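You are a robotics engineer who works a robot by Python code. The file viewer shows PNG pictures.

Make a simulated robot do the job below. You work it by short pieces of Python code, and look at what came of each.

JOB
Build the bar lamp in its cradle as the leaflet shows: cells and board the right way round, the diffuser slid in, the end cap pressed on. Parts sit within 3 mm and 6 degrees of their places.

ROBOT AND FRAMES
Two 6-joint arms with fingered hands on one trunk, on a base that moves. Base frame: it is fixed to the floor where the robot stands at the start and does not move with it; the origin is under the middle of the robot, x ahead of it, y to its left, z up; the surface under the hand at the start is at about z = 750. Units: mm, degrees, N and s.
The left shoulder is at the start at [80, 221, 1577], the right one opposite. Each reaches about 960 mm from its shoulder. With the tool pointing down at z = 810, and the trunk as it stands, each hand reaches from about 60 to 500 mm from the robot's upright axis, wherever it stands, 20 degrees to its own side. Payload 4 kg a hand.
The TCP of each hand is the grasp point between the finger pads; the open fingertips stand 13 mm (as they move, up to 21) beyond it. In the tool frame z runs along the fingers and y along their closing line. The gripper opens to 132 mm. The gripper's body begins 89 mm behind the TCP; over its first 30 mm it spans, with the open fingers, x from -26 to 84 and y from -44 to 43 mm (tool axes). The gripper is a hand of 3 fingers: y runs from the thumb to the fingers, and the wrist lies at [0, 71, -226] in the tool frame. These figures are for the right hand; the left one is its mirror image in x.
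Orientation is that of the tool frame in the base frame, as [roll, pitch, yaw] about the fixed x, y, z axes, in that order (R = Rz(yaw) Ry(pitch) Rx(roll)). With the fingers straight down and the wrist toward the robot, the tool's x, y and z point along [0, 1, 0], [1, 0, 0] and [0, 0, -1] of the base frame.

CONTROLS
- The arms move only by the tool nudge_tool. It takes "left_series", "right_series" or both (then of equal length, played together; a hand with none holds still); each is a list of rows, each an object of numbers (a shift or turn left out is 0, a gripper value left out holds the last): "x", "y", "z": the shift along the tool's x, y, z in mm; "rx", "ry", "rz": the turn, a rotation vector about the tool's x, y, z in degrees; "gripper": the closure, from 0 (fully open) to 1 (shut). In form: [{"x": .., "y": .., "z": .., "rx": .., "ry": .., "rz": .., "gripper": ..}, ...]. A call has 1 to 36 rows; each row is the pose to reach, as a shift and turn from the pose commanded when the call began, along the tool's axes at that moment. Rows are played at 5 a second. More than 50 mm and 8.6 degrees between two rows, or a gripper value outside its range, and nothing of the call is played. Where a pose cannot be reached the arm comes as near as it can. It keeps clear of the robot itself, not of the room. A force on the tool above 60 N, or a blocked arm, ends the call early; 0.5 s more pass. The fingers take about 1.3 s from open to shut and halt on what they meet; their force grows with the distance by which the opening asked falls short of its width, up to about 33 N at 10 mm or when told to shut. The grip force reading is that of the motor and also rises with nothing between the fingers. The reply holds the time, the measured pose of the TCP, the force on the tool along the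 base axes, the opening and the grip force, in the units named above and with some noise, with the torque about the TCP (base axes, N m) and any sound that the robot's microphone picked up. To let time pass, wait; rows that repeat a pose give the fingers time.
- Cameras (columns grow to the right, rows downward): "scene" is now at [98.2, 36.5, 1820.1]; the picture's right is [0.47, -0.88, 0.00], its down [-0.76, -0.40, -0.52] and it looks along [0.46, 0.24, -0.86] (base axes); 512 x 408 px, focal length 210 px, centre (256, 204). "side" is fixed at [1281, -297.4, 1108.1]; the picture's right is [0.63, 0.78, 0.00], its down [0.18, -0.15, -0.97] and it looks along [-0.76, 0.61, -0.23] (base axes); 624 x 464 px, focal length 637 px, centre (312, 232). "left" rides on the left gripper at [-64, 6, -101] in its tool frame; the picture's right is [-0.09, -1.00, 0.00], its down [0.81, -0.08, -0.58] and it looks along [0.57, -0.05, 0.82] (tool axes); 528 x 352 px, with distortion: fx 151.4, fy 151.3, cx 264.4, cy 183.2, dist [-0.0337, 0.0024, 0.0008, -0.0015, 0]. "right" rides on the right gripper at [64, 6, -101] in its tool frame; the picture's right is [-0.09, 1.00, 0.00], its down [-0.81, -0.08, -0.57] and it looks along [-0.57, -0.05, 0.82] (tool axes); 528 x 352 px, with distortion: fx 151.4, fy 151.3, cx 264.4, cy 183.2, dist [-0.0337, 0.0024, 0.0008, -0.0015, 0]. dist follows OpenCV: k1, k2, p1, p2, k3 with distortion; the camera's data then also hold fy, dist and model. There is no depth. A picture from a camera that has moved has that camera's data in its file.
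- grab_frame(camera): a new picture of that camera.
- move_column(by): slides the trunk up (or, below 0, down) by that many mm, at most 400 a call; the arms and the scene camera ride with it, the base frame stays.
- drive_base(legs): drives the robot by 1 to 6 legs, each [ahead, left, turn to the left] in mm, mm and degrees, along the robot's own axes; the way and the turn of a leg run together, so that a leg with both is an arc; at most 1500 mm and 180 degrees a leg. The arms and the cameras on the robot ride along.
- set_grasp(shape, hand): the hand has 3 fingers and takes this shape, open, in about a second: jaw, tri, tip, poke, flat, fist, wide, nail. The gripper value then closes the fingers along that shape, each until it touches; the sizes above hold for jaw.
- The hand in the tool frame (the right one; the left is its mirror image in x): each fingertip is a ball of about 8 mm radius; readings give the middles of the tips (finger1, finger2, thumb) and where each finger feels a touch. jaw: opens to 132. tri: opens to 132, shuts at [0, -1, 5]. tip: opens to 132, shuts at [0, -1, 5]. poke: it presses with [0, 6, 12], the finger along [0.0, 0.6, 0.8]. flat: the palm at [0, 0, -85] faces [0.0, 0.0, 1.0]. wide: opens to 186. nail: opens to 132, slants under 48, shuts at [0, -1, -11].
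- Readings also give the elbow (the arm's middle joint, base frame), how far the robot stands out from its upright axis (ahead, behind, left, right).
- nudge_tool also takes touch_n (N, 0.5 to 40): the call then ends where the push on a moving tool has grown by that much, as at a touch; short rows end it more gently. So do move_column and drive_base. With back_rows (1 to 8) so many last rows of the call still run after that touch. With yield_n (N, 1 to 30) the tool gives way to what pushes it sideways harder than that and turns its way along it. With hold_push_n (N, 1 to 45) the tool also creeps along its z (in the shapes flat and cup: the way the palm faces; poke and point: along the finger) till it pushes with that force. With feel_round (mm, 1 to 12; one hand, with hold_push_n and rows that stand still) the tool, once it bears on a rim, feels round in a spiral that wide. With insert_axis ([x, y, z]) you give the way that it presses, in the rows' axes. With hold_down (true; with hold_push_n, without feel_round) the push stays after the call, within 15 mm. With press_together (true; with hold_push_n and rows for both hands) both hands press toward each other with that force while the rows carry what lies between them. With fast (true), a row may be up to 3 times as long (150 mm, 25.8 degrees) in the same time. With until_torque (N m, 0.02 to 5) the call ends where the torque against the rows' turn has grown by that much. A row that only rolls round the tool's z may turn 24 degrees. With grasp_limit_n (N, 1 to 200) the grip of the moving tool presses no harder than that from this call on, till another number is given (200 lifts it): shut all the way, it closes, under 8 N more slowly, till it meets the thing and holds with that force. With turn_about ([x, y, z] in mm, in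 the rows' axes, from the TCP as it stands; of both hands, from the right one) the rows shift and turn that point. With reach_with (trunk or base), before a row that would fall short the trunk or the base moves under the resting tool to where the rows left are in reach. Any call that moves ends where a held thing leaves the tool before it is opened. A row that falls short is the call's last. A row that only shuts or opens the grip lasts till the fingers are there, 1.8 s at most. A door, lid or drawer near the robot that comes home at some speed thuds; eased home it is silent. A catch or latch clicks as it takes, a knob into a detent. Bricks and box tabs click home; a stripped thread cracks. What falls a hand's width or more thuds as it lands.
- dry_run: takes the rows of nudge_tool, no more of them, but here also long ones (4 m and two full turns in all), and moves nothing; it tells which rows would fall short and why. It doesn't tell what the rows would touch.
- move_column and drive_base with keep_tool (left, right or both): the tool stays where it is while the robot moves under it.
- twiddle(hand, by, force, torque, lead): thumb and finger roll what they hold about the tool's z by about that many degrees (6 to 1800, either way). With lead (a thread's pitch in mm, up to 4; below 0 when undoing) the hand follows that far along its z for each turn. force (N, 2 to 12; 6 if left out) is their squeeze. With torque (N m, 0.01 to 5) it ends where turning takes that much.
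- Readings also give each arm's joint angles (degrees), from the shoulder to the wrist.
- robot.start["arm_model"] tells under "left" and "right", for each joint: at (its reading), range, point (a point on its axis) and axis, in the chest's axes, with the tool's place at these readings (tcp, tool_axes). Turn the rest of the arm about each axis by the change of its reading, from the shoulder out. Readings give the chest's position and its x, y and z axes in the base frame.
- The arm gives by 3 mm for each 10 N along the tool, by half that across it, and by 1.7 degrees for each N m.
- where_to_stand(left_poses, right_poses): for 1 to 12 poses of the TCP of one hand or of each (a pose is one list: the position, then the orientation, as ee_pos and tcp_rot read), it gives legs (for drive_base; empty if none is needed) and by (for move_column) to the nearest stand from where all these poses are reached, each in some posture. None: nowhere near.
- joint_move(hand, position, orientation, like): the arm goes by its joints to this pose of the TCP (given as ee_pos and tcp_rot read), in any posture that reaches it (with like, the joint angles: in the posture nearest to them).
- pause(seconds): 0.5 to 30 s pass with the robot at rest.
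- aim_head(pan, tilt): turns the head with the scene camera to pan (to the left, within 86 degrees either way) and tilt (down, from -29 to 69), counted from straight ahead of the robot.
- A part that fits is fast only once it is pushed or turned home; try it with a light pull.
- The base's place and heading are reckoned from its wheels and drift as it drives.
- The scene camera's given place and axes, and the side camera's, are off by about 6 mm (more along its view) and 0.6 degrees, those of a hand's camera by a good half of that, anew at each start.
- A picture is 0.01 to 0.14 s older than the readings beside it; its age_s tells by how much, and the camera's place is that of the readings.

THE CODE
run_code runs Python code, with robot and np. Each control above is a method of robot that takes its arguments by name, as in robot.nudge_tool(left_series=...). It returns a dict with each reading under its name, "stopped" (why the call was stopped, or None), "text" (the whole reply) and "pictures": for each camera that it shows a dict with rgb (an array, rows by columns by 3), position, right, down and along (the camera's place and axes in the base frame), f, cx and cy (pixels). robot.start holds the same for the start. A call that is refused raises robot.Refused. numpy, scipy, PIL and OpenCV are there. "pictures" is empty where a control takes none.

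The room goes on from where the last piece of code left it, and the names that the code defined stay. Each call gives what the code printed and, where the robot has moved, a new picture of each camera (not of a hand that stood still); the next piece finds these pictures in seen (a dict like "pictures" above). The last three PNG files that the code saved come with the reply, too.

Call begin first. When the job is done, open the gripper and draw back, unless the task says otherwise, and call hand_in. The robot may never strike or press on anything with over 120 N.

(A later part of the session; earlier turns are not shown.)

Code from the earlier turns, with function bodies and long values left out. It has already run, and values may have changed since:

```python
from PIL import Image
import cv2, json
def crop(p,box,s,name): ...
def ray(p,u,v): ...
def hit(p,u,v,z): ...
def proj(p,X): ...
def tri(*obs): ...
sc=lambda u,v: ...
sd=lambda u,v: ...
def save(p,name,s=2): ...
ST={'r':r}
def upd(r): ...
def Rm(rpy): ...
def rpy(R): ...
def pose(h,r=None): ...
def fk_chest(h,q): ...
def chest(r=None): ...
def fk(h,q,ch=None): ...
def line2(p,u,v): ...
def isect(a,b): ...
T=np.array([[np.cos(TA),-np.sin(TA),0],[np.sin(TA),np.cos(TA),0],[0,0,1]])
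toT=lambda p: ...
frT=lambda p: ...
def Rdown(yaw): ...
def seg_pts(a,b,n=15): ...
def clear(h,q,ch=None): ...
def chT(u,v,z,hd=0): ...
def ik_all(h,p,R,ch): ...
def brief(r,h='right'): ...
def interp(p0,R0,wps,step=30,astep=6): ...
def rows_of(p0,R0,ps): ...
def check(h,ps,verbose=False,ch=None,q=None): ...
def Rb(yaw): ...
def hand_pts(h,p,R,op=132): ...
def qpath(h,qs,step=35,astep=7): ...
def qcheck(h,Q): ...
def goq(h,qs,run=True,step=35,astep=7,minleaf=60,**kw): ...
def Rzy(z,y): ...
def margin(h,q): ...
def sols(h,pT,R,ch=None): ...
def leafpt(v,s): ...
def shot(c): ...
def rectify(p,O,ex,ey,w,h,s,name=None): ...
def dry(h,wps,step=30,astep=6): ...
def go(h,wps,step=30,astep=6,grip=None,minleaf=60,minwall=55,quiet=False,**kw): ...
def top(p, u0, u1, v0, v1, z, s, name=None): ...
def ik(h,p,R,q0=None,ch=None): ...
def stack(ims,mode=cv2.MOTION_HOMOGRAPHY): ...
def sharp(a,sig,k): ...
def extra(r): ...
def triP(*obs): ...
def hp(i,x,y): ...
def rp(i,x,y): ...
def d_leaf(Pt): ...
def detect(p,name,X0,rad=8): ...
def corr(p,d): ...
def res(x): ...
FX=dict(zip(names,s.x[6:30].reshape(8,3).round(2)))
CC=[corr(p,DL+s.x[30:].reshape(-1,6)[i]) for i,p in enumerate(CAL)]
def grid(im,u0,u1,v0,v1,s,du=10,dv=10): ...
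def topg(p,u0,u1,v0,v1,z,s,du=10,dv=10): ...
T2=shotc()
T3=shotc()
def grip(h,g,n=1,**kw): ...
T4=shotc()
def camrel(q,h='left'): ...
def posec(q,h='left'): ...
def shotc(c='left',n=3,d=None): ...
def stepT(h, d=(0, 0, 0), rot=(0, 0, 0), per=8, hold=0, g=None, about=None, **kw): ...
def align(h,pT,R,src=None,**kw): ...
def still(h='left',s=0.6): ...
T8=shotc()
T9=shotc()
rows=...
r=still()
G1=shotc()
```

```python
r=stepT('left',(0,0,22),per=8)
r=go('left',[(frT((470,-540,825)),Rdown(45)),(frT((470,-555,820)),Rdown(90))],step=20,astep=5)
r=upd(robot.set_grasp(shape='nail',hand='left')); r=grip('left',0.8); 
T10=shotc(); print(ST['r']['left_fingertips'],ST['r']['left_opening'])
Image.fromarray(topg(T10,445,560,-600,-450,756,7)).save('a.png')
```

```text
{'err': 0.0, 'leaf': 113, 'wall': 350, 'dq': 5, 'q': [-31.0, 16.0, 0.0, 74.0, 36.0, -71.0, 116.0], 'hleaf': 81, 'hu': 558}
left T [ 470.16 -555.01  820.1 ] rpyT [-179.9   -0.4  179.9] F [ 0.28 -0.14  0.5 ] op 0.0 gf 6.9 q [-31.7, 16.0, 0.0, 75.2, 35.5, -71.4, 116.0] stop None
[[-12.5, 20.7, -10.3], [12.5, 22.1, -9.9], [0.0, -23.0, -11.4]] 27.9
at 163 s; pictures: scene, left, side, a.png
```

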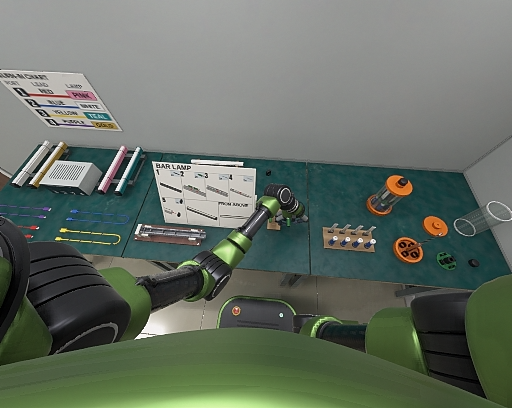

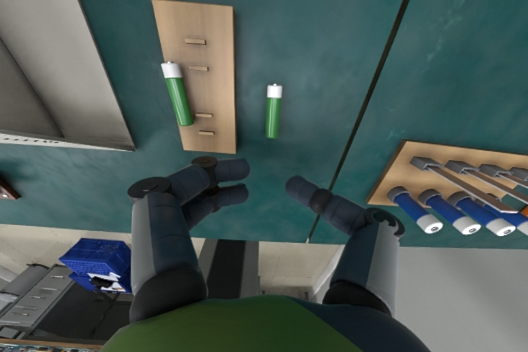

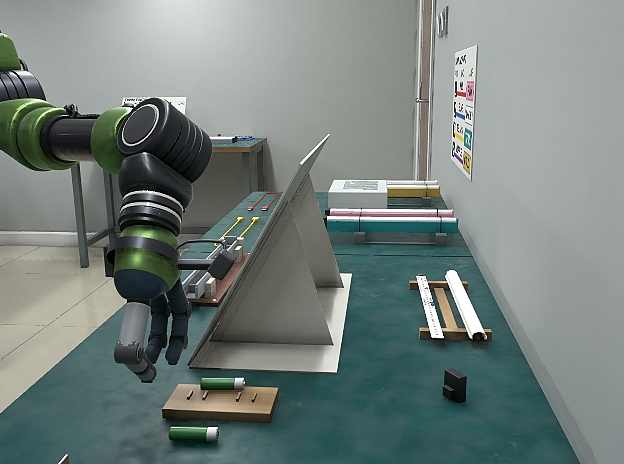

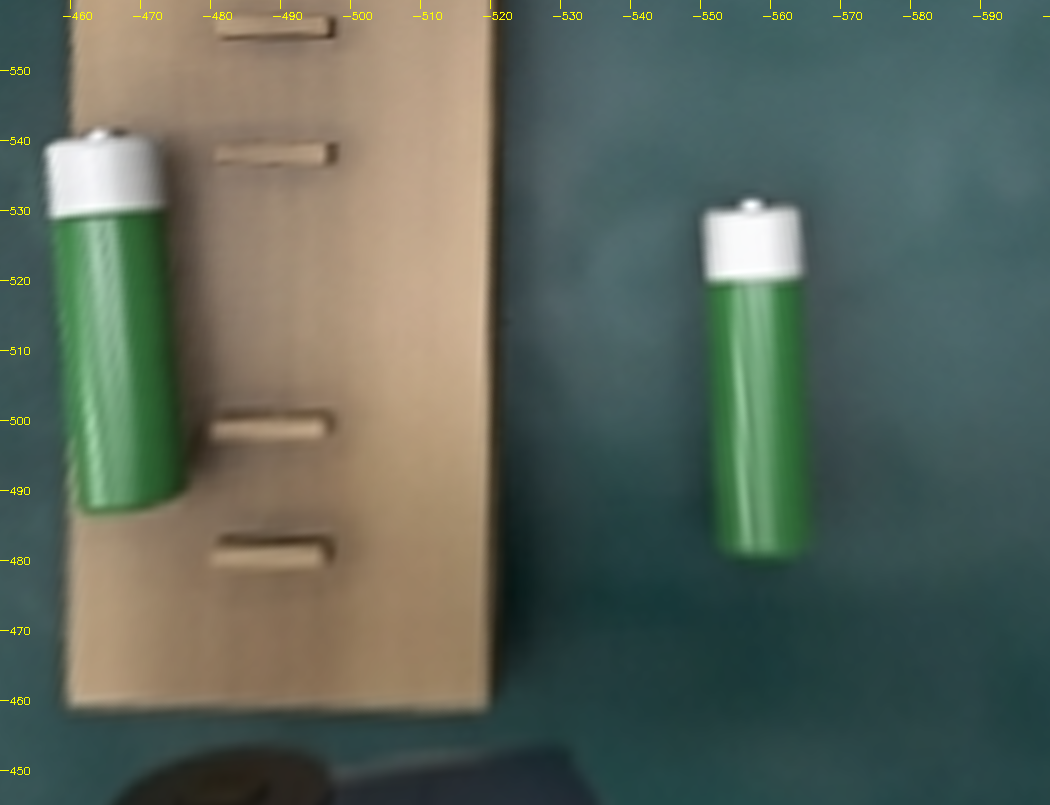

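```python
def toolview(q,x,y0,y1,z0,z1,s,h='left'):
    p,R=posec(q,h); O=toT(p+R@np.array([x,y1,z0])); im=rectify(q,O,toT(-R[:,1]),toT(R[:,2]),y1-y0,z1-z0,s).copy()
    for y in np.arange(np.ceil(y0/10)*10,y1,10):
        X=int((y1-y)*s); cv2.line(im,(X,0),(X,8),(255,255,0),1); cv2.putText(im,str(int(y)),(X-8,19),0,.35,(255,255,0),1)
    for z in np.arange(np.ceil(z0/10)*10,z1,10):
        Y=int((z-z0)*s); cv2.line(im,(0,Y),(8,Y),(255,255,0),1); cv2.putText(im,str(int(z)),(9,Y+4),0,.35,(255,255,0),1)
    return im
r=go('left',[(frT((440,-570,830)),Rdown(10))],step=20,astep=5)
sp=shotc('side'); p,R=pose('left'); print(ST['r']['left_fingertips'])
im=rectify(sp,toT(p+R@np.array([-6,-90,-80])),toT(R[:,1]),toT(R[:,2]),180,110,6).copy()
Image.fromarray(im).save('a.png')
```

```text
{'err': 0.0, 'leaf': 146, 'wall': 400, 'dq': 5, 'q': [-36.0, 30.0, 0.0, 55.0, 30.0, -112.0, 50.0], 'hleaf': 115, 'hu': 555}
left T [ 438.69 -570.49  830.6 ] rpyT [179.7   0.1 100. ] F [-0.21 -0.92 -0.1 ] op 27.9 gf 0.0 q [-36.2, 29.2, 0.0, 56.8, 30.0, -112.7, 51.2] stop None
[[-12.5, 20.7, -10.3], [12.5, 22.1, -9.9], [0.0, -23.0, -11.4]]
at 167 s; pictures: scene, left, side, a.png
```

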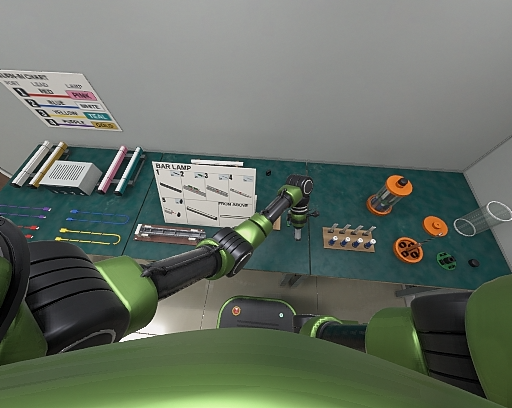

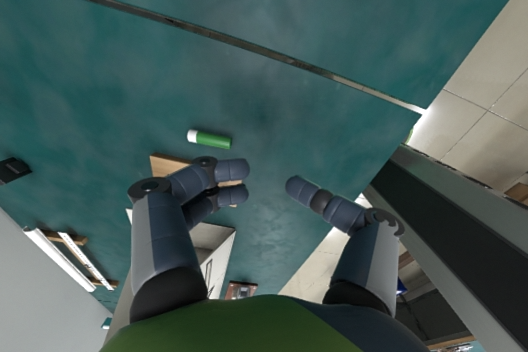

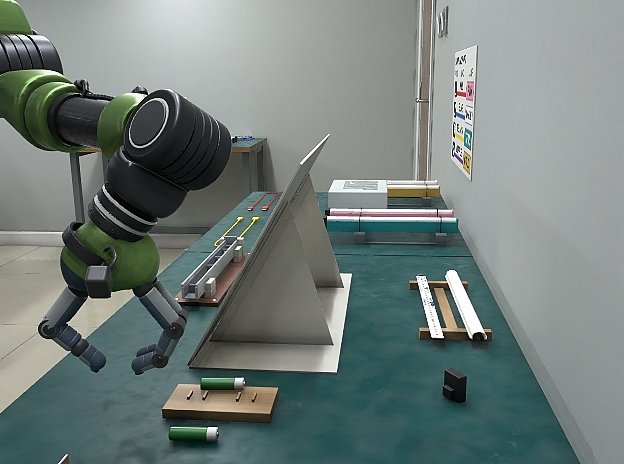

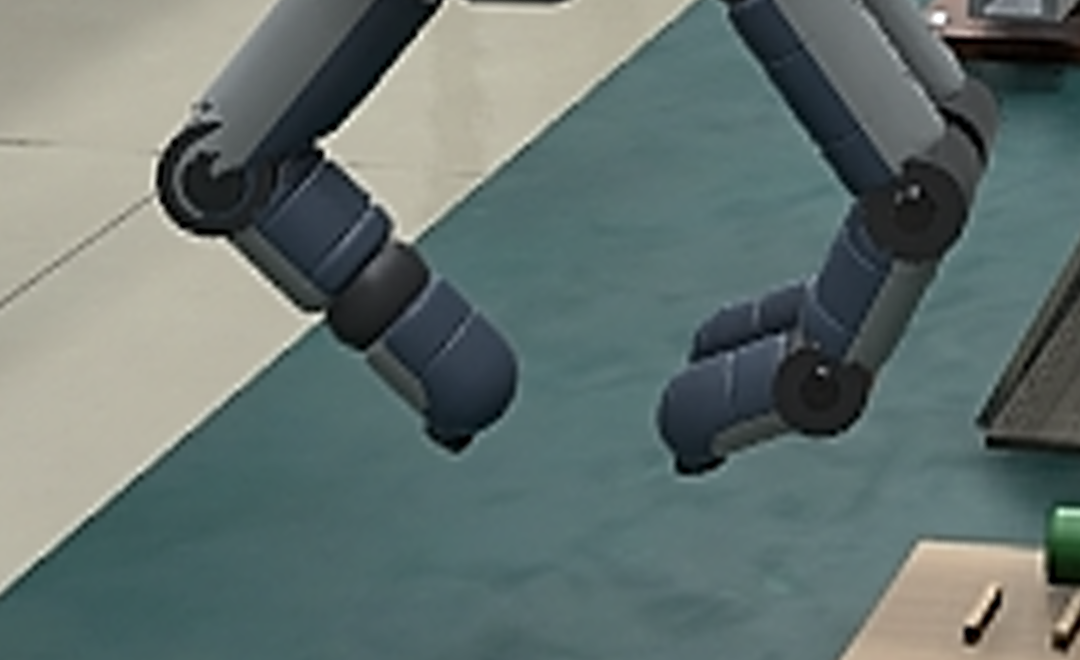

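```python
r=go('left',[(frT((490,-558,810)),Rdown(91.8))],step=20,astep=5)
r=upd(robot.set_grasp(shape='jaw',hand='left')); r=grip('left',0.8)
r=still(); r=align('left',(506,-558,790),Rdown(91.8))
T11=shotc(); print(toT(posec(T11)[0]),rpy(T.T@posec(T11)[1]),ST['r']['left_fingertips'],ST['r']['left_opening'])
def cellfit(q,c,z,show=None):
    s=8; im=top(q,c[0]-40,c[0]+40,c[1]-40,c[1]+40,z,s).astype(float)
    g=(im[...,1]>1.35*im[...,0])&(im[...,1]>1.3*im[...,2])
    g=cv2.morphologyEx(g.astype(np.uint8),cv2.MORPH_CLOSE,np.ones((35,35),np.uint8))
    n,lab,st,ce=cv2.connectedComponentsWithStats(g); k=1+np.argmax(st[1:,4])
    (x,y),(w,h),a=cv2.minAreaRect(np.argwhere(lab==k)[:,::-1].astype(np.float32))
    ys,xs=np.nonzero(lab==k); Pn=np.stack([c[0]+40-(ys+.5)/s,c[1]+40-(xs+.5)/s],1); m=Pn.mean(0); ev=np.linalg.eigh(np.cov(Pn.T))[1][:,1]
    return m,round(np.degrees(np.arctan(ev[1]/ev[0])),1),round(w/s,1),round(h/s,1)
print(cellfit(T10,(506,-558),756),cellfit(T11,(506,-558),756))
Image.fromarray(topg(T11,465,545,-600,-510,756,9)).save('a.png')
```

```text
{'err': 0.0, 'leaf': 137, 'wall': 397, 'dq': 4, 'q': [-30.0, 19.0, 0.0, 68.0, 36.0, -68.0, 114.0], 'hleaf': 113, 'hu': 574}
left T [ 488.33 -557.2   810.  ] rpyT [ 180.    -0.2 -178. ] F [-0.42 -0.14 -0.3 ] op 27.9 gf 0.1 q [-31.0, 19.1, 0.0, 69.2, 35.5, -68.1, 115.4] stop None
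left T [ 488.4  -557.13  810.  ] rpyT [ 180.    0. -178.] F [0.64 0.49 0.2 ] op 24.8 gf 0.0 q [-31.0, 19.0, 0.0, 69.2, 35.5, -68.1, 115.4] stop None
[ 505.89 -559.48  789.99] [ 179.83   -0.16 -178.44] [[-11.9, 20.9, 6.4], [11.7, 20.9, 6.5], [0.4, -22.0, 3.7]] 24.8
(array([ 499.63, -558.48]), np.float64(2.3), 40.3, 14.5) (array([ 499.42, -558.79]), np.float64(1.9), 40.7, 15.6)
at 177 s; pictures: scene, left, side, a.png
```

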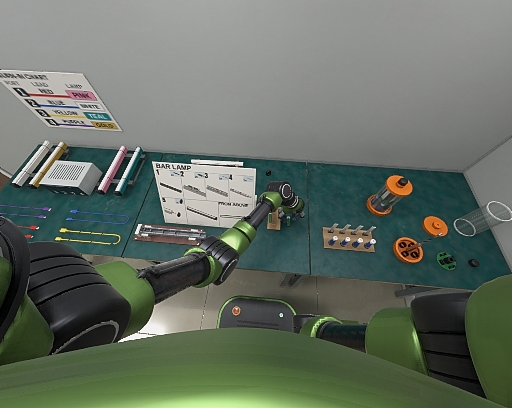

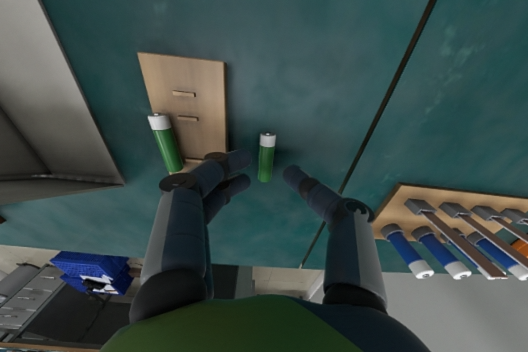

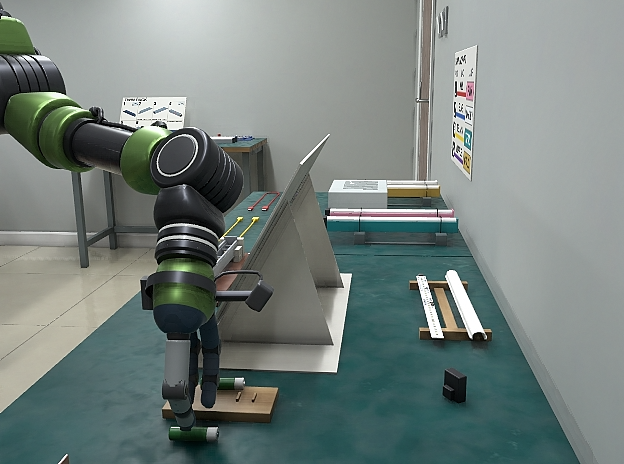

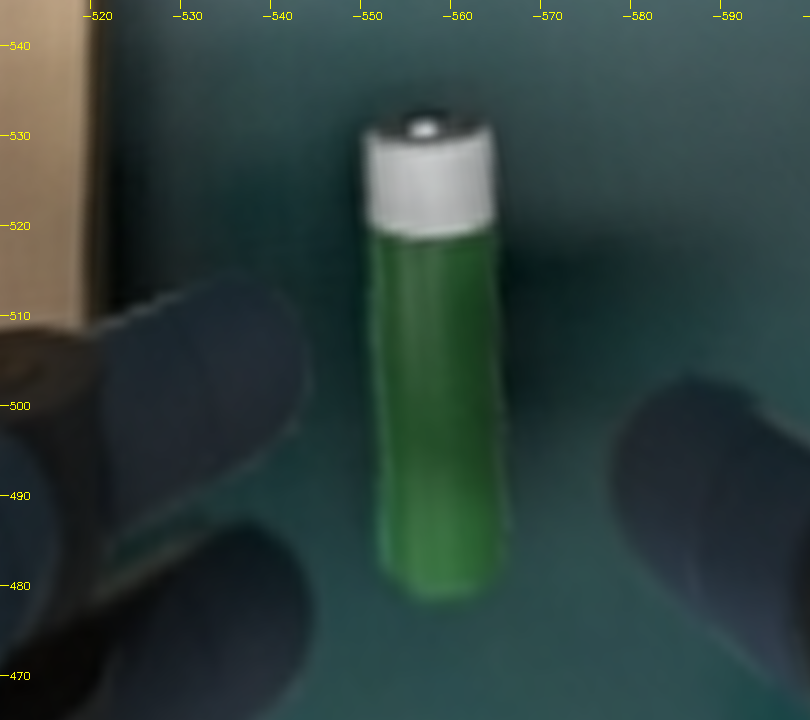

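```python
r=align('left',(506,-558.0,771),Rdown(92),src=posec(T11),per=4,touch_n=3); brief(r,'left')
r=stepT('left',(0,0,-12),per=0.6,touch_n=3); brief(r,'left'); print(r['left_fingertips'])
r=upd(robot.nudge_tool(left_series=[{'gripper':1.0}]*5,grasp_limit_n=7,hold_push_n=3)); extra(r); brief(r,'left'); print(r['left_fingertips'])
r=still(); extra(r); print(r['left_fingertips'])
G1=shotc(); Image.fromarray(toolview(G1,-12,-50,50,-30,50,8)).save('a.png')
r=stepT('left',(0,0,5),per=1.5); r=still(s=1.5); extra(r); print(r['left_fingertips'])
G2=shotc(); Image.fromarray(toolview(G2,-12,-50,50,-30,50,8)).save('b.png')
```

```text
left T [ 506.43 -558.05  770.8 ] rpyT [-180.     0.2 -178. ] F [ 0.57 -0.42 -0.5 ] op 24.8 gf 0.1 q [-30.0, 23.3, 0.0, 56.0, 38.4, -61.3, 108.3] stop None
  > stopped in row 14 (left hand): the force on the tool changed by as much as was asked; the commanded pose now lies on the row's line, as far along as the tool got
left T [ 506.01 -557.48  764.6 ] rpyT [-180.     0.2 -178. ] F [-0.21 -0.64 -0.2 ] op 25.6 gf 0.0 q [-30.0, 23.7, 0.0, 54.4, 38.9, -60.3, 107.4] stop stopped in row 14 (left hand): the force on the tool changed by as much as was asked; the commanded pose now lies on the row's line, as far along as the tool got
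[[-11.9, 20.9, 6.4], [12.1, 20.6, 4.3], [0.4, -22.0, 3.7]]
  > left_mean force: [-0.35, 0.46, 2.45]
  > left_touch: [[-11.1, 7.1, 10.3], [12.6, 7.4, 5.5], [0.2, -7.5, 5.5]]
  > right_mean force: [0.14, -0.23, -0.13]
left T [ 505.86 -558.47  764.3 ] rpyT [-180.     0.3 -178. ] F [0.07 1.2  2.9 ] op 9.2 gf 6.5 q [-30.0, 23.8, 0.0, 54.1, 38.9, -60.2, 107.3] stop None
[[-12.4, 11.2, 5.5], [12.0, 12.8, 5.3], [0.3, -14.3, 4.0]]
left T [ 505.86 -558.47  764.3 ] rpyT [-180.     0.3 -178. ] F [1.48 0.35 2.2 ] op 9.2 gf 7.2 q [-30.0, 23.8, 0.0, 54.1, 38.9, -60.2, 107.3] stop None
  > left_mean force: [-0.55, 1.0, 2.57]
  > left_touch: [[-11.0, 8.1, 8.7], [11.9, 7.6, 5.6], [0.2, -5.9, 6.6]]
  > right_mean force: [0.17, -0.27, -0.06]
[[-12.4, 11.2, 5.5], [12.0, 12.8, 5.3], [0.3, -14.3, 4.0]]
  > left_touch: [[-10.7, 6.1, 6.0], [12.1, 6.9, 5.4], [-0.1, -7.2, 5.3]]
left T [ 506.5 -557.7  769.2] rpyT [-180.     0.2 -178. ] F [ 0.   0.  -0.6] op 9.4 gf 7.2 q [-30.0, 23.4, 0.0, 55.5, 38.6, -61.0, 108.0] stop None
  > left_mean force: [-0.05, -0.11, -0.18]
  > left_touch: [[-11.1, 6.2, 5.7], [12.0, 7.6, 5.7], [-0.2, -6.8, 5.0]]
  > right_mean force: [-0.1, 0.09, -0.19]
[[-12.4, 11.2, 5.5], [12.0, 12.8, 5.3], [0.3, -14.3, 4.0]]
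at 188 s; pictures: scene, left, side, a.png, b.png
```

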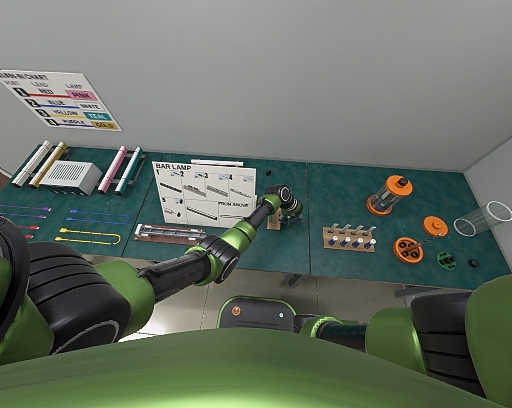

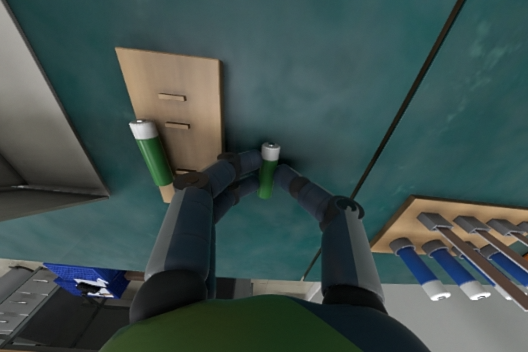

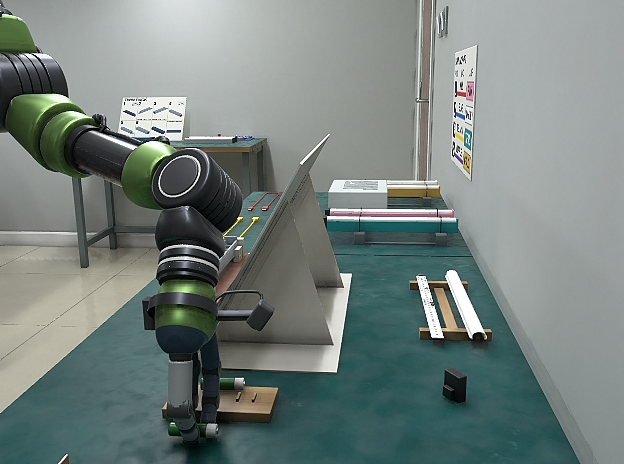

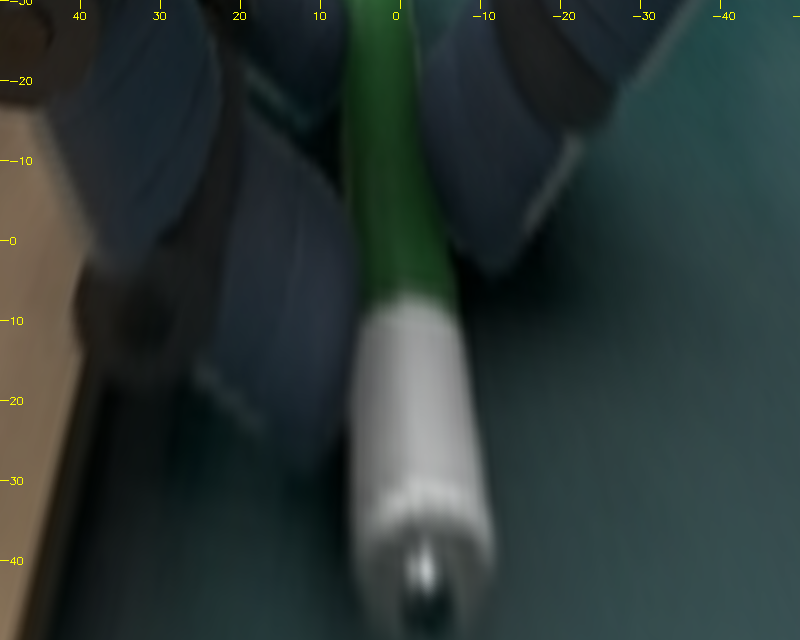

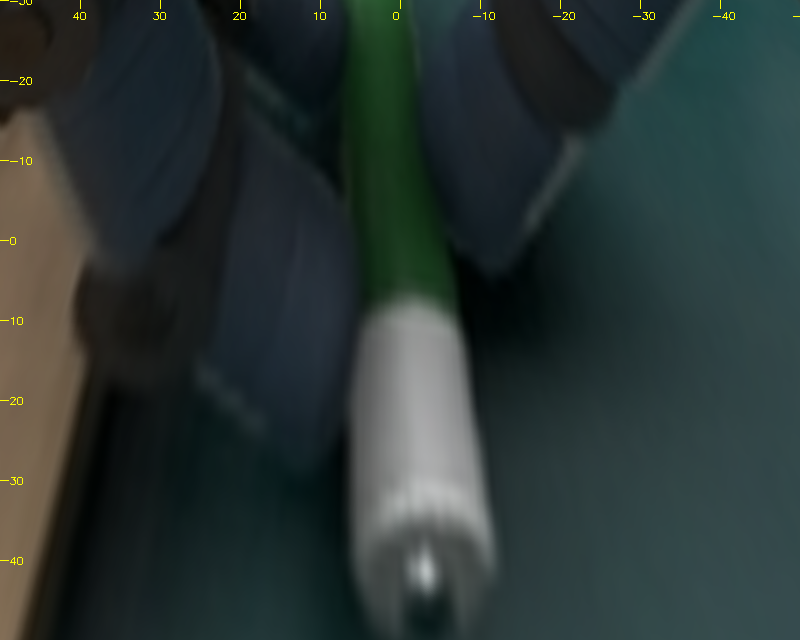

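```python
r=stepT('left',(0,0,20),per=4)
c0,A0=chest()
for cz in (1460,1490,1520,1550):
    ch=(np.r_[c0[:2],cz],A0)
    for pT,yw in [((395,39,800),0),((395,39,840),0),((395,-17,800),0),((395,-17,840),0),((395,-100,860),30)]:
        q,e=ik('left',frT(pT),Rdown(yw),[30,30,0,50,-20,-90,-40],ch); print(cz,pT,yw,q.round(),round(e,1),clear('left',q,ch))
r=upd(robot.move_column(by=95)); brief(r,'left'); extra(r); print(r['chest position'])
```

```text
> left_touch: [[-10.9, 6.0, 6.3], [11.8, 7.5, 6.2], [0.2, -6.6, 5.7]]
1460 (395, 39, 800) 0 [  33.   19.    0.   61.  -23. -114.  -36.] 0.0 (121, 444)
1460 (395, 39, 840) 0 [  34.   19.    0.   66.  -24. -115.  -40.] 25.3 (134, 447)
1460 (395, -17, 800) 0 [  28.   14.    0.   66.  -20. -115.  -31.] 12.6 (118, 446)
1460 (395, -17, 840) 0 [  29.   13.    0.   72.  -21. -115.  -34.] 44.1 (135, 455)
1460 (395, -100, 860) 30 [  22.    4.    0.   83.    6. -115.   10.] 87.6 (152, 482)
1490 (395, 39, 800) 0 [  33.   22.    0.   52.  -22. -108.  -34.] 0.0 (121, 444)
1490 (395, 39, 840) 0 [  34.   19.    0.   63.  -23. -115.  -37.] 1.7 (139, 444)
1490 (395, -17, 800) 0 [  28.   16.    0.   61.  -19. -112.  -29.] 0.0 (121, 444)
1490 (395, -17, 840) 0 [  28.   14.    0.   68.  -20. -115.  -32.] 20.7 (136, 448)
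1490 (395, -100, 860) 30 [  22.    7.    0.   76.    6. -115.    9.] 64.6 (149, 468)
1520 (395, 39, 800) 0 [  33.   25.    0.   41.  -21. -100.  -31.] 0.0 (121, 444)
1520 (395, 39, 840) 0 [  33.   21.    0.   55.  -22. -110.  -35.] 0.0 (140, 444)
1520 (395, -17, 800) 0 [  28.   18.    0.   52.  -18. -106.  -27.] 0.0 (121, 444)
1520 (395, -17, 840) 0 [  28.   15.    0.   64.  -19. -114.  -30.] 0.0 (140, 444)
1520 (395, -100, 860) 30 [  22.    9.    0.   70.    6. -115.    9.] 40.4 (148, 459)
1550 (395, 39, 800) 0 [ 33.  34.   0.  18. -21. -88. -26.] 0.0 (121, 444)
1550 (395, 39, 840) 0 [  33.   24.    0.   45.  -21. -103.  -32.] 0.0 (140, 444)
1550 (395, -17, 800) 0 [ 28.  23.   0.  39. -18. -98. -25.] 0.0 (121, 444)
1550 (395, -17, 840) 0 [  28.   17.    0.   55.  -18. -108.  -28.] 0.0 (140, 444)
1550 (395, -100, 860) 30 [  23.   11.    0.   65.    5. -115.    8.] 15.2 (153, 454)
left T [ 506.36 -556.    882.4 ] rpyT [-180.     0.2 -178. ] F [ 0.35 -0.35  0.6 ] op 9.4 gf 6.8 q [-29.9, 22.2, 0.0, 60.9, 37.3, -64.4, 110.8] stop None
  > left_touch: [[-11.7, 5.1, 6.4], [11.5, 6.4, 5.6], [-0.1, -7.7, 4.9]]
[305.8, -334.2, 1521.0]
at 191 s; pictures: scene, right, left, side
```

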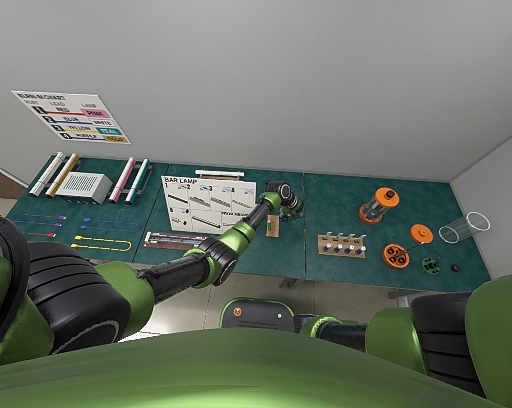

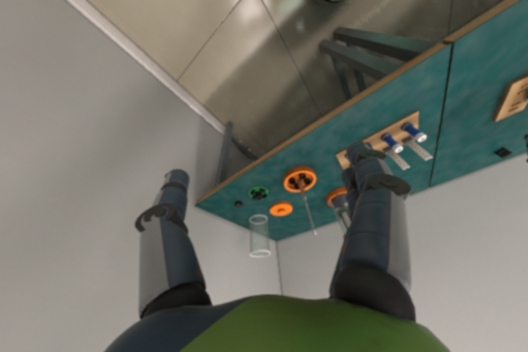

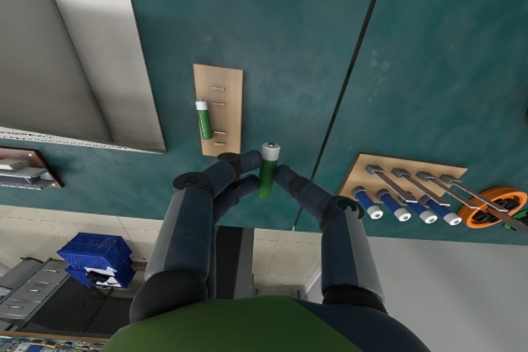

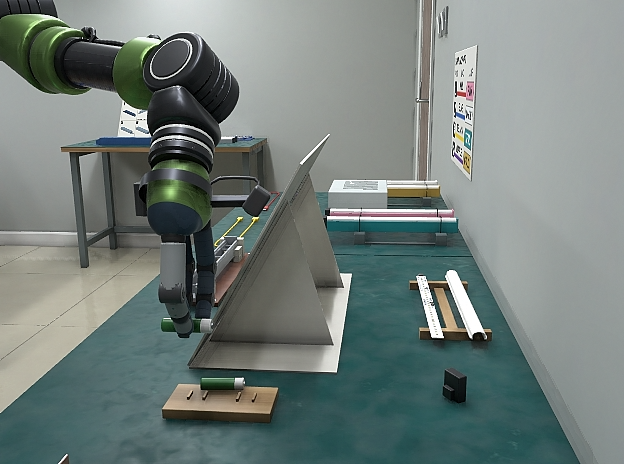

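```python
wps=[(frT((400,-450,860)),Rdown(92)),(frT((385,-100,840)),Rdown(92)),(frT((390,45,826)),Rdown(75)),(frT((395,45,826)),Rdown(0.4))]
print(check('left',interp(*pose('left'),wps,30,6)))
r=go('left',wps,step=22,astep=4)
G3=shotc()
Image.fromarray(np.vstack([topg(G3,350,440,-60,150,768.3,6),topg(G3,350,440,-60,150,790.5,6)])).save('a.png')
```

```text
{'err': np.float64(0.0), 'leaf': np.int64(134), 'wall': np.int64(423), 'dq': 8, 'q': array([  34.,   23.,    0.,   49.,  -22., -106.,  -33.])}
{'err': 0.0, 'leaf': 134, 'wall': 420, 'dq': 6, 'q': [34.0, 23.0, 0.0, 49.0, -22.0, -106.0, -33.0], 'hleaf': 56, 'hu': 575}
left T [393.15  43.84 825.3 ] rpyT [-179.7    0.2   90.5] F [-0.21  0.07 -0.3 ] op 8.7 gf 6.4 q [34.0, 21.8, 0.0, 51.2, -21.8, -107.1, -33.7] stop None
  > left_touch: [[-10.8, 6.1, 5.7], [12.4, 5.9, 6.3], [0.2, -6.4, 4.6]]
at 203 s; pictures: scene, left, side, a.png
```

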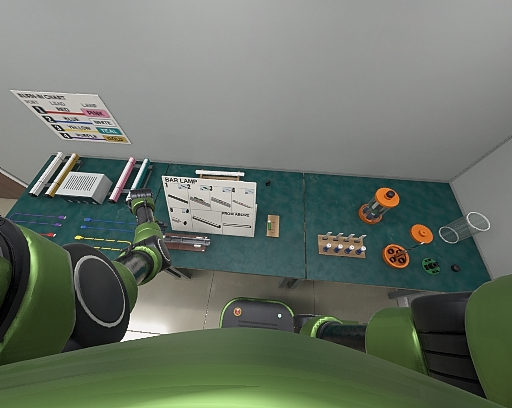

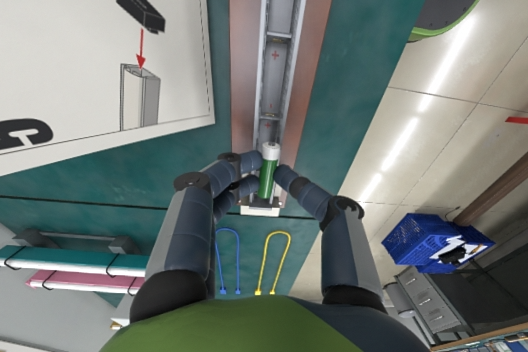

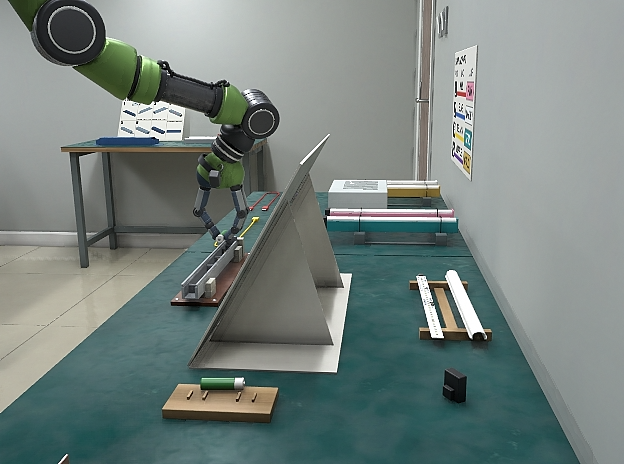

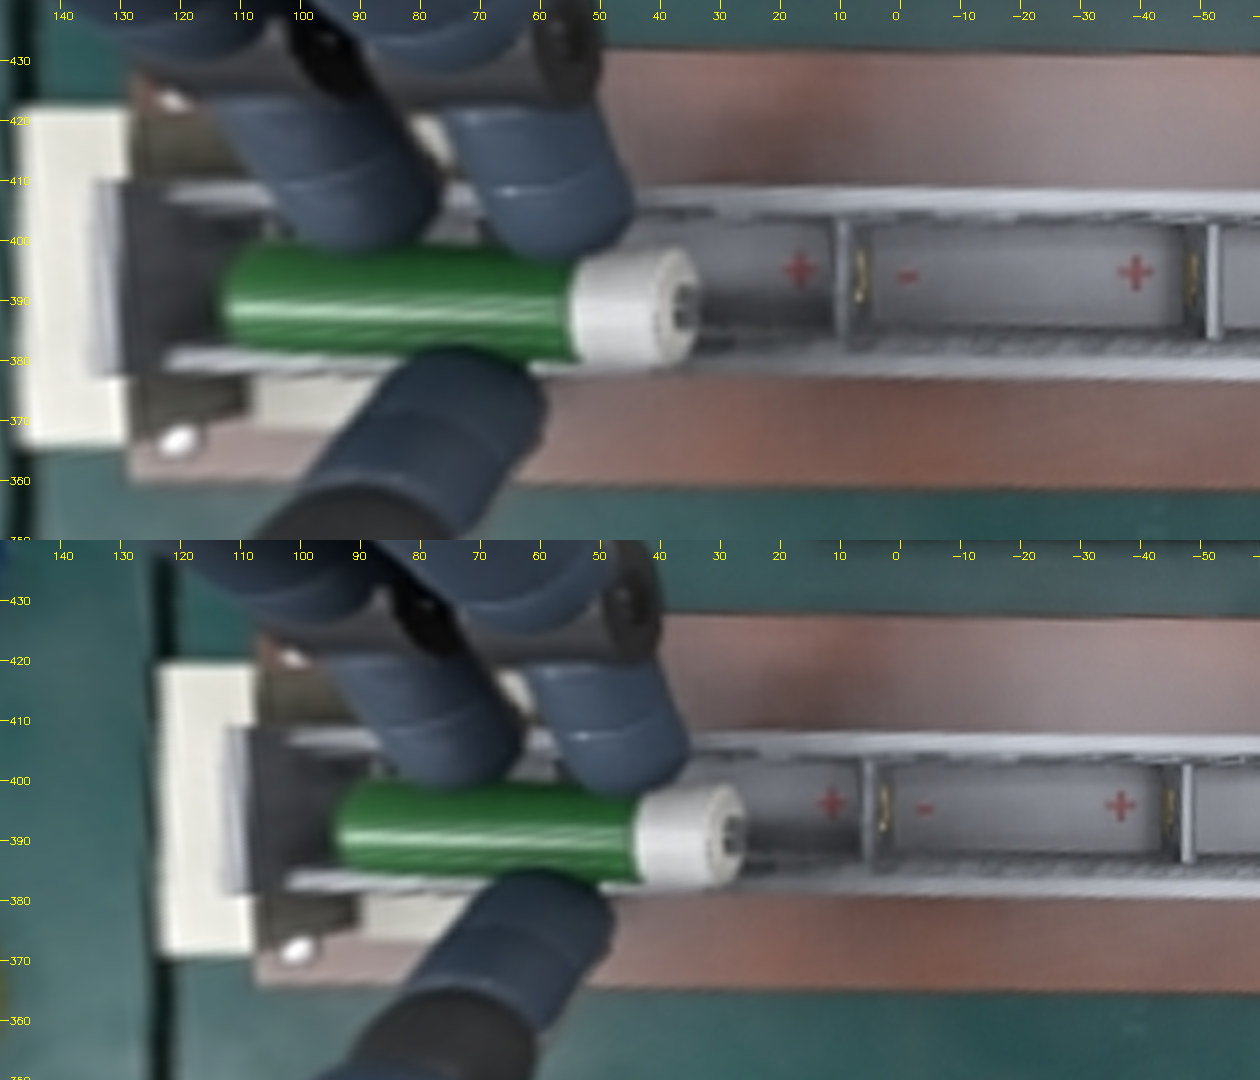

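```python
def tooltop(q,z,x0,x1,y0,y1,s,h='left'):
    p,R=posec(q,h); O=toT(p+R@np.array([x1,y1,z])); im=rectify(q,O,toT(-R[:,0]),toT(-R[:,1]),x1-x0,y1-y0,s)
    return grid(im,y0,y1,x0,x1,s)
def marks(q,off,which):
    out={}
    for n in which:
        X,im=detect(q,n,FX[n]+np.r_[off,0],rad=4.5); out[n]=None if X is None else (X-FX[n])[:2]
    return out
print(marks(G3,(0.4,-3.5),['p1','p2','m2']))
def drawcyl(im,q,c,ax,x0,x1,y1,s,z,L=49.3,r=7,h='left'):
    p,R=posec(q,h); cam=R.T@(q['position']-p); im=im.copy(); ax=np.array(ax,float); ax/=np.linalg.norm(ax)
    a=np.cross(ax,[0,0,1]);a/=np.linalg.norm(a);b=np.cross(ax,a)
    for t in (-L/2,-L/2+9.8,L/2):
        th=np.linspace(0,2*np.pi,40); X=np.array(c)+t*ax+r*(np.cos(th)[:,None]*a+np.sin(th)[:,None]*b)
        X=cam+(X-cam)*((z-cam[2])/(X[:,2]-cam[2]))[:,None]
        for P_ in X: cv2.circle(im,(int((x1-P_[0])*s),int((y1-P_[1])*s)),1,(255,0,0),-1)
    return im
im=tooltop(G3,7.5,-40,45,-20,20,14)
Image.fromarray(np.vstack([drawcyl(im,G3,(0,-0.8,7.5),(1,0,0),-40,45,20,14,7.5),tooltop(G1,7.5,-40,45,-20,20,14)])).save('a.png')
print(toT(posec(G3)[0]),toT(posec(G1)[0]))
```

```text
{'p1': array([ 0.25, -3.38]), 'p2': array([ 0.14, -3.49]), 'm2': array([ 0.25, -3.33])}
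[393.55  43.97 824.69] [ 507.72 -557.69  764.6 ]
at 203 s; pictures: a.png
```

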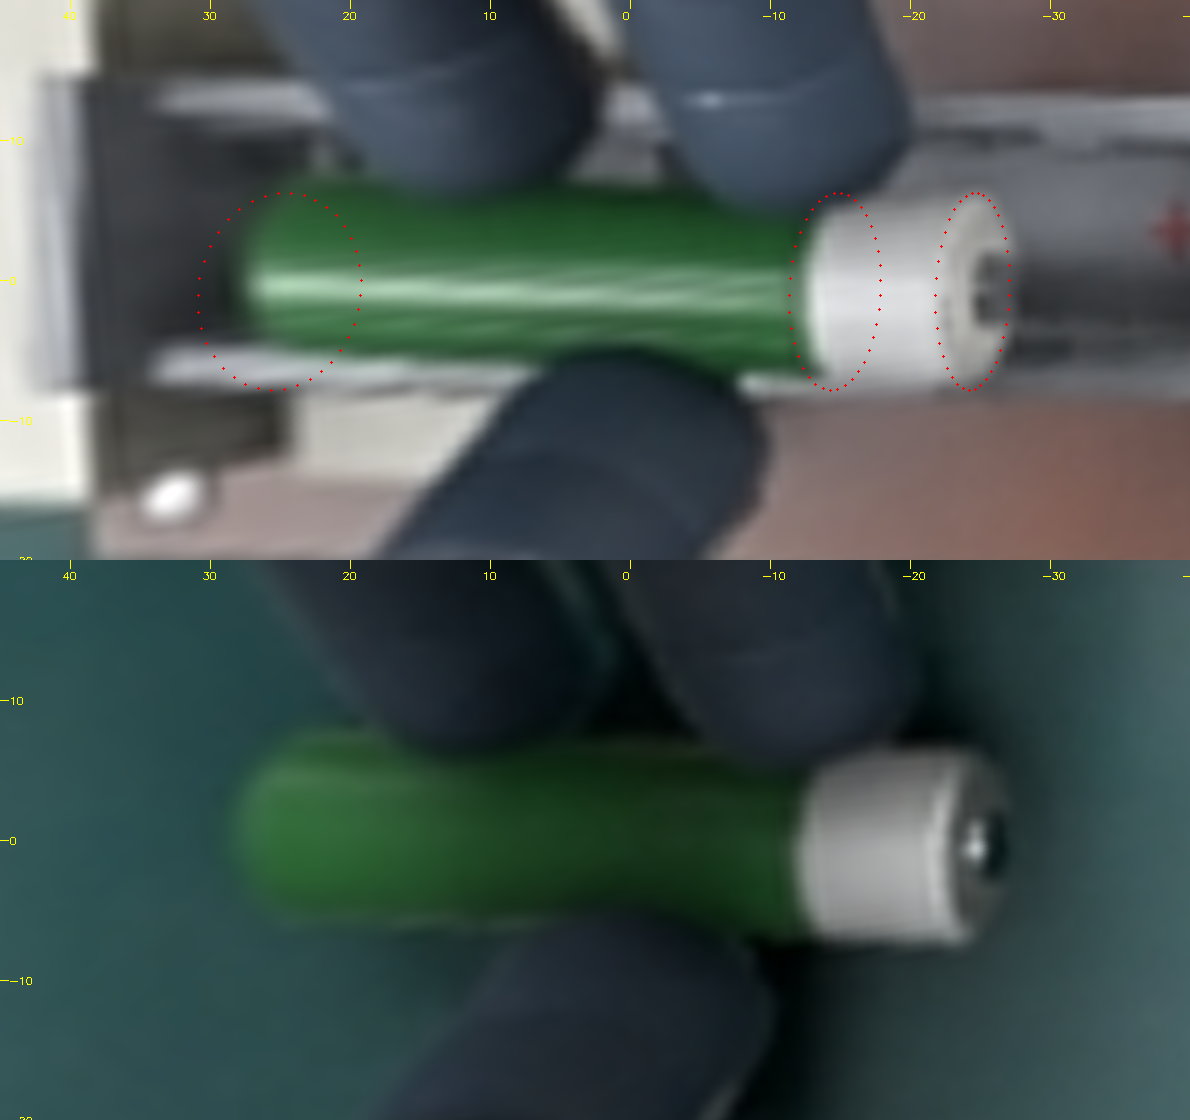

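```python
def hpass(im):
    g=np.log(im.astype(np.float32).mean(2)+5); return cv2.GaussianBlur(g,(0,0),2)-cv2.GaussianBlur(g,(0,0),12)
def sweep(a,b,reg,zs,s=2):
    out=[]
    for z in zs:
        A=hpass(top(a,*reg,z,s))[15:-15,15:-15];B=hpass(top(b,*reg,z,s))[15:-15,15:-15]; out.append(np.corrcoef(A.ravel(),B.ravel())[0,1])
    k=int(np.argmax(out)); return zs[k],round(out[k],2)
zs=np.arange(738,760,0.25)
for i,j,reg in [(2,7,(345,430,150,215)),(2,3,(345,430,150,215)),(1,2,(345,430,150,215)),(3,4,(345,430,150,215)),(7,8,(300,350,-20,60)),(10,11,(305,350,-260,-180))]:
    print(i,j,sweep(CC[i],CC[j],reg,zs))
print('T10/T11',sweep(T10,T11,(520,570,-680,-590),zs),'T2/T3',sweep(T2,T3,(470,530,-680,-560),zs),'T2/T4',sweep(T2,T4,(470,540,-680,-560),zs))
```

```text
2 7 (np.float64(744.75), np.float64(0.85))
2 3 (np.float64(738.0), np.float64(0.96))
1 2 (np.float64(756.75), np.float64(0.16))
3 4 (np.float64(747.25), np.float64(0.55))
7 8 (np.float64(759.75), np.float64(0.11))
10 11 (np.float64(745.0), np.float64(0.91))
T10/T11 (np.float64(753.0), np.float64(1.0)) T2/T3 (np.float64(754.25), np.float64(0.99)) T2/T4 (np.float64(751.0), np.float64(1.0))
at 203 s; pictures: none, as the robot has not moved
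```

```python
r=align('left',(395.0,35.8,814),Rdown(1.85),src=posec(G3),per=3)
G4=shotc(); m=marks(G4,(0.3,-3.4),['p2','m2']); print(m,toT(posec(G4)[0]),rpy(T.T@posec(G4)[1])); brief(ST['r'],'left')
r=stepT('left',(0,0,-12),per=0.5,touch_n=2); brief(r,'left'); print(r['left_fingertips'])
G5=shotc(); m=marks(G5,(0.3,-3.4),['p2','m2']); print(m,toT(posec(G5)[0]),rpy(T.T@posec(G5)[1])); brief(ST['r'],'left'); extra(ST['r'])
Image.fromarray(np.vstack([topg(G5,370,420,-60,90,790.5,9),topg(G5,370,420,-60,90,783,9)])).save('a.png')
```

```text
> left_touch: [[-11.1, 6.9, 6.4], [11.9, 6.3, 6.3], [-0.4, -7.0, 4.9]]
{'p2': array([ 1.2 , -4.12]), 'm2': array([ 1.25, -4.41])} [395.79  35.2  813.19] [179.82   0.31  91.47]
left T [394.71  36.35 813.6 ] rpyT [179.8   0.2  91.4] F [ 0.49 -0.07  0.3 ] op 8.7 gf 7.1 q [33.4, 21.9, 0.0, 49.4, -20.4, -105.6, -31.4] stop None
  > left_touch: [[-11.4, 5.9, 6.1], [12.2, 6.3, 6.6], [0.6, -6.7, 4.6]]
  > stopped in row 17 (left hand): the force on the tool changed by as much as was asked; the commanded pose now lies on the row's line, as far along as the tool got
left T [394.78  36.56 809.  ] rpyT [179.9   0.2  91.4] F [ 0.49 -0.35  0.1 ] op 8.8 gf 6.9 q [33.4, 22.4, 0.0, 47.5, -20.3, -104.3, -31.0] stop stopped in row 17 (left hand): the force on the tool changed by as much as was asked; the commanded pose now lies on the row's line, as far along as the tool got
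[[-12.2, 11.7, 5.3], [12.0, 11.4, 4.6], [0.3, -14.3, 4.0]]
{'p2': array([-0.48, -2.  ]), 'm2': array([-0.57, -1.93])} [393.67  37.4  809.09] [179.89   0.21  91.56]
left T [394.85  36.49 809.  ] rpyT [179.9   0.2  91.4] F [-0.07 -0.07 -0.2 ] op 8.8 gf 7.5 q [33.4, 22.4, 0.0, 47.5, -20.3, -104.3, -30.9] stop None
  > left_mean force: [0.19, 0.24, -0.23]
  > left_touch: [[-11.4, 6.3, 6.0], [13.2, 6.5, 5.9], [-0.4, -7.5, 5.0]]
  > right_mean force: [-0.1, 0.02, 0.28]
at 210 s; pictures: scene, left, side, a.png
```

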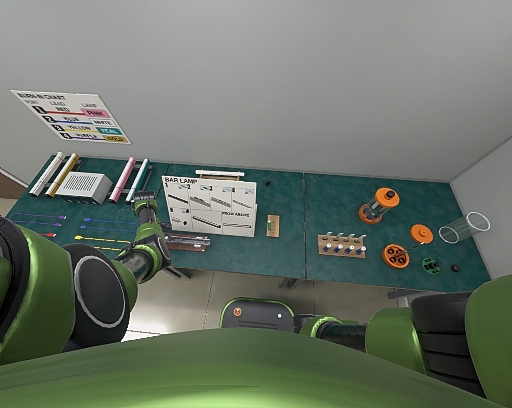

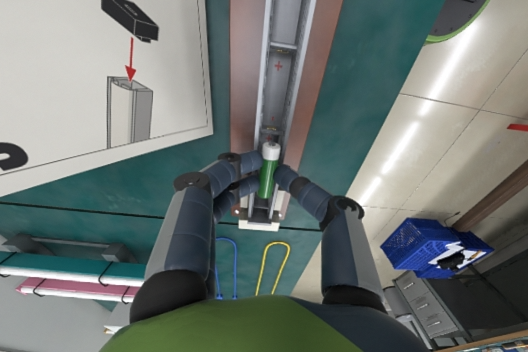

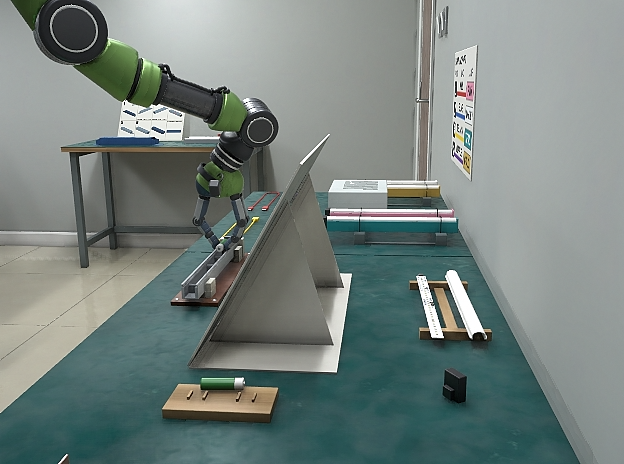

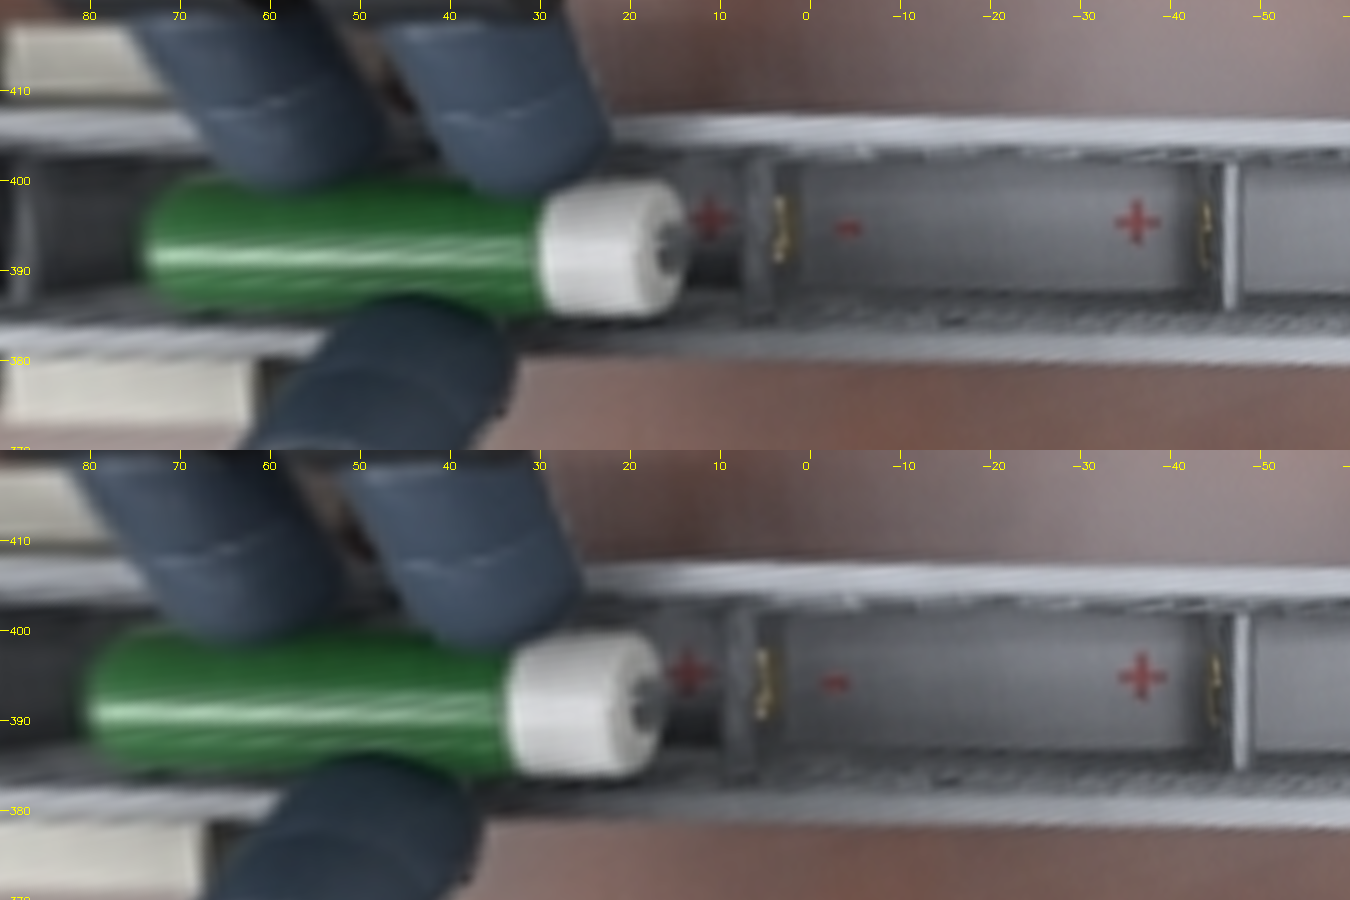

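```python
def relpose(q,which=('p2','m2'),off=(0.3,-3.4)):
    m=marks(q,off,which); o=np.mean([v for v in m.values() if v is not None],0); p,R=posec(q)
    return toT(p)-np.r_[o,0],rpy(T.T@R),m
r=stepT('left',(0.3,-1.0,0.6),hold=1)
G6=shotc(); print(relpose(G6)); brief(ST['r'],'left')
```

```text
> left_touch: [[-10.5, 6.1, 5.9], [11.4, 6.7, 6.4], [0.2, -7.4, 4.5]]
(array([394.86,  38.24, 808.09]), array([179.81,   0.21,  91.49]), {'p2': array([ 0.22, -3.72]), 'm2': array([ 0.46, -3.87])})
left T [395.77  34.58 809.7 ] rpyT [179.9   0.2  91.4] F [ 0.14 -0.42 -1.5 ] op 8.8 gf 7.5 q [33.2, 22.4, 0.0, 47.6, -20.2, -104.4, -30.8] stop None
at 211 s; pictures: scene, side
```

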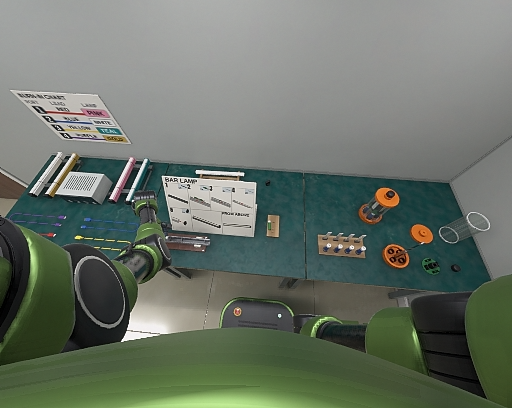

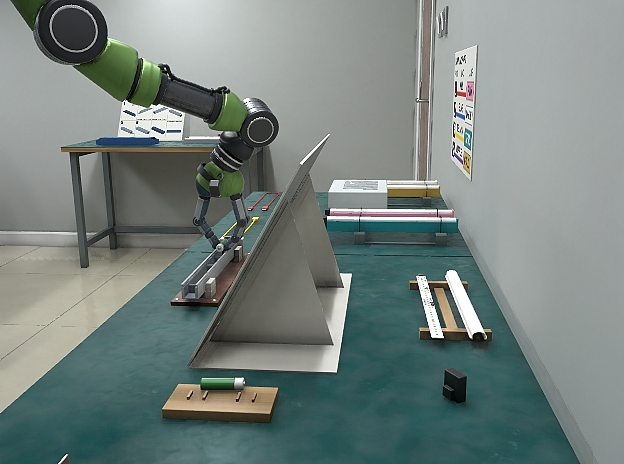

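```python
r=grip('left',0.8,n=2); extra(r); brief(r,'left')
G7=shotc()
r=stepT('left',(0,45,12),per=8); G8=shotc()
Image.fromarray(np.vstack([topg(G7,370,420,-60,90,778,9),topg(G8,370,420,-60,90,778,9)])).save('a.png')
```

```text
> left_mean force: [-0.04, 0.04, -0.08]
  > right_mean force: [0.28, -0.01, 0.01]
left T [395.77  34.58 809.8 ] rpyT [179.9   0.2  91.4] F [-0.07 -0.07 -0.2 ] op 23.9 gf 0.0 q [33.2, 22.4, 0.0, 47.6, -20.2, -104.4, -30.8] stop None
at 215 s; pictures: scene, left, side, a.png
```

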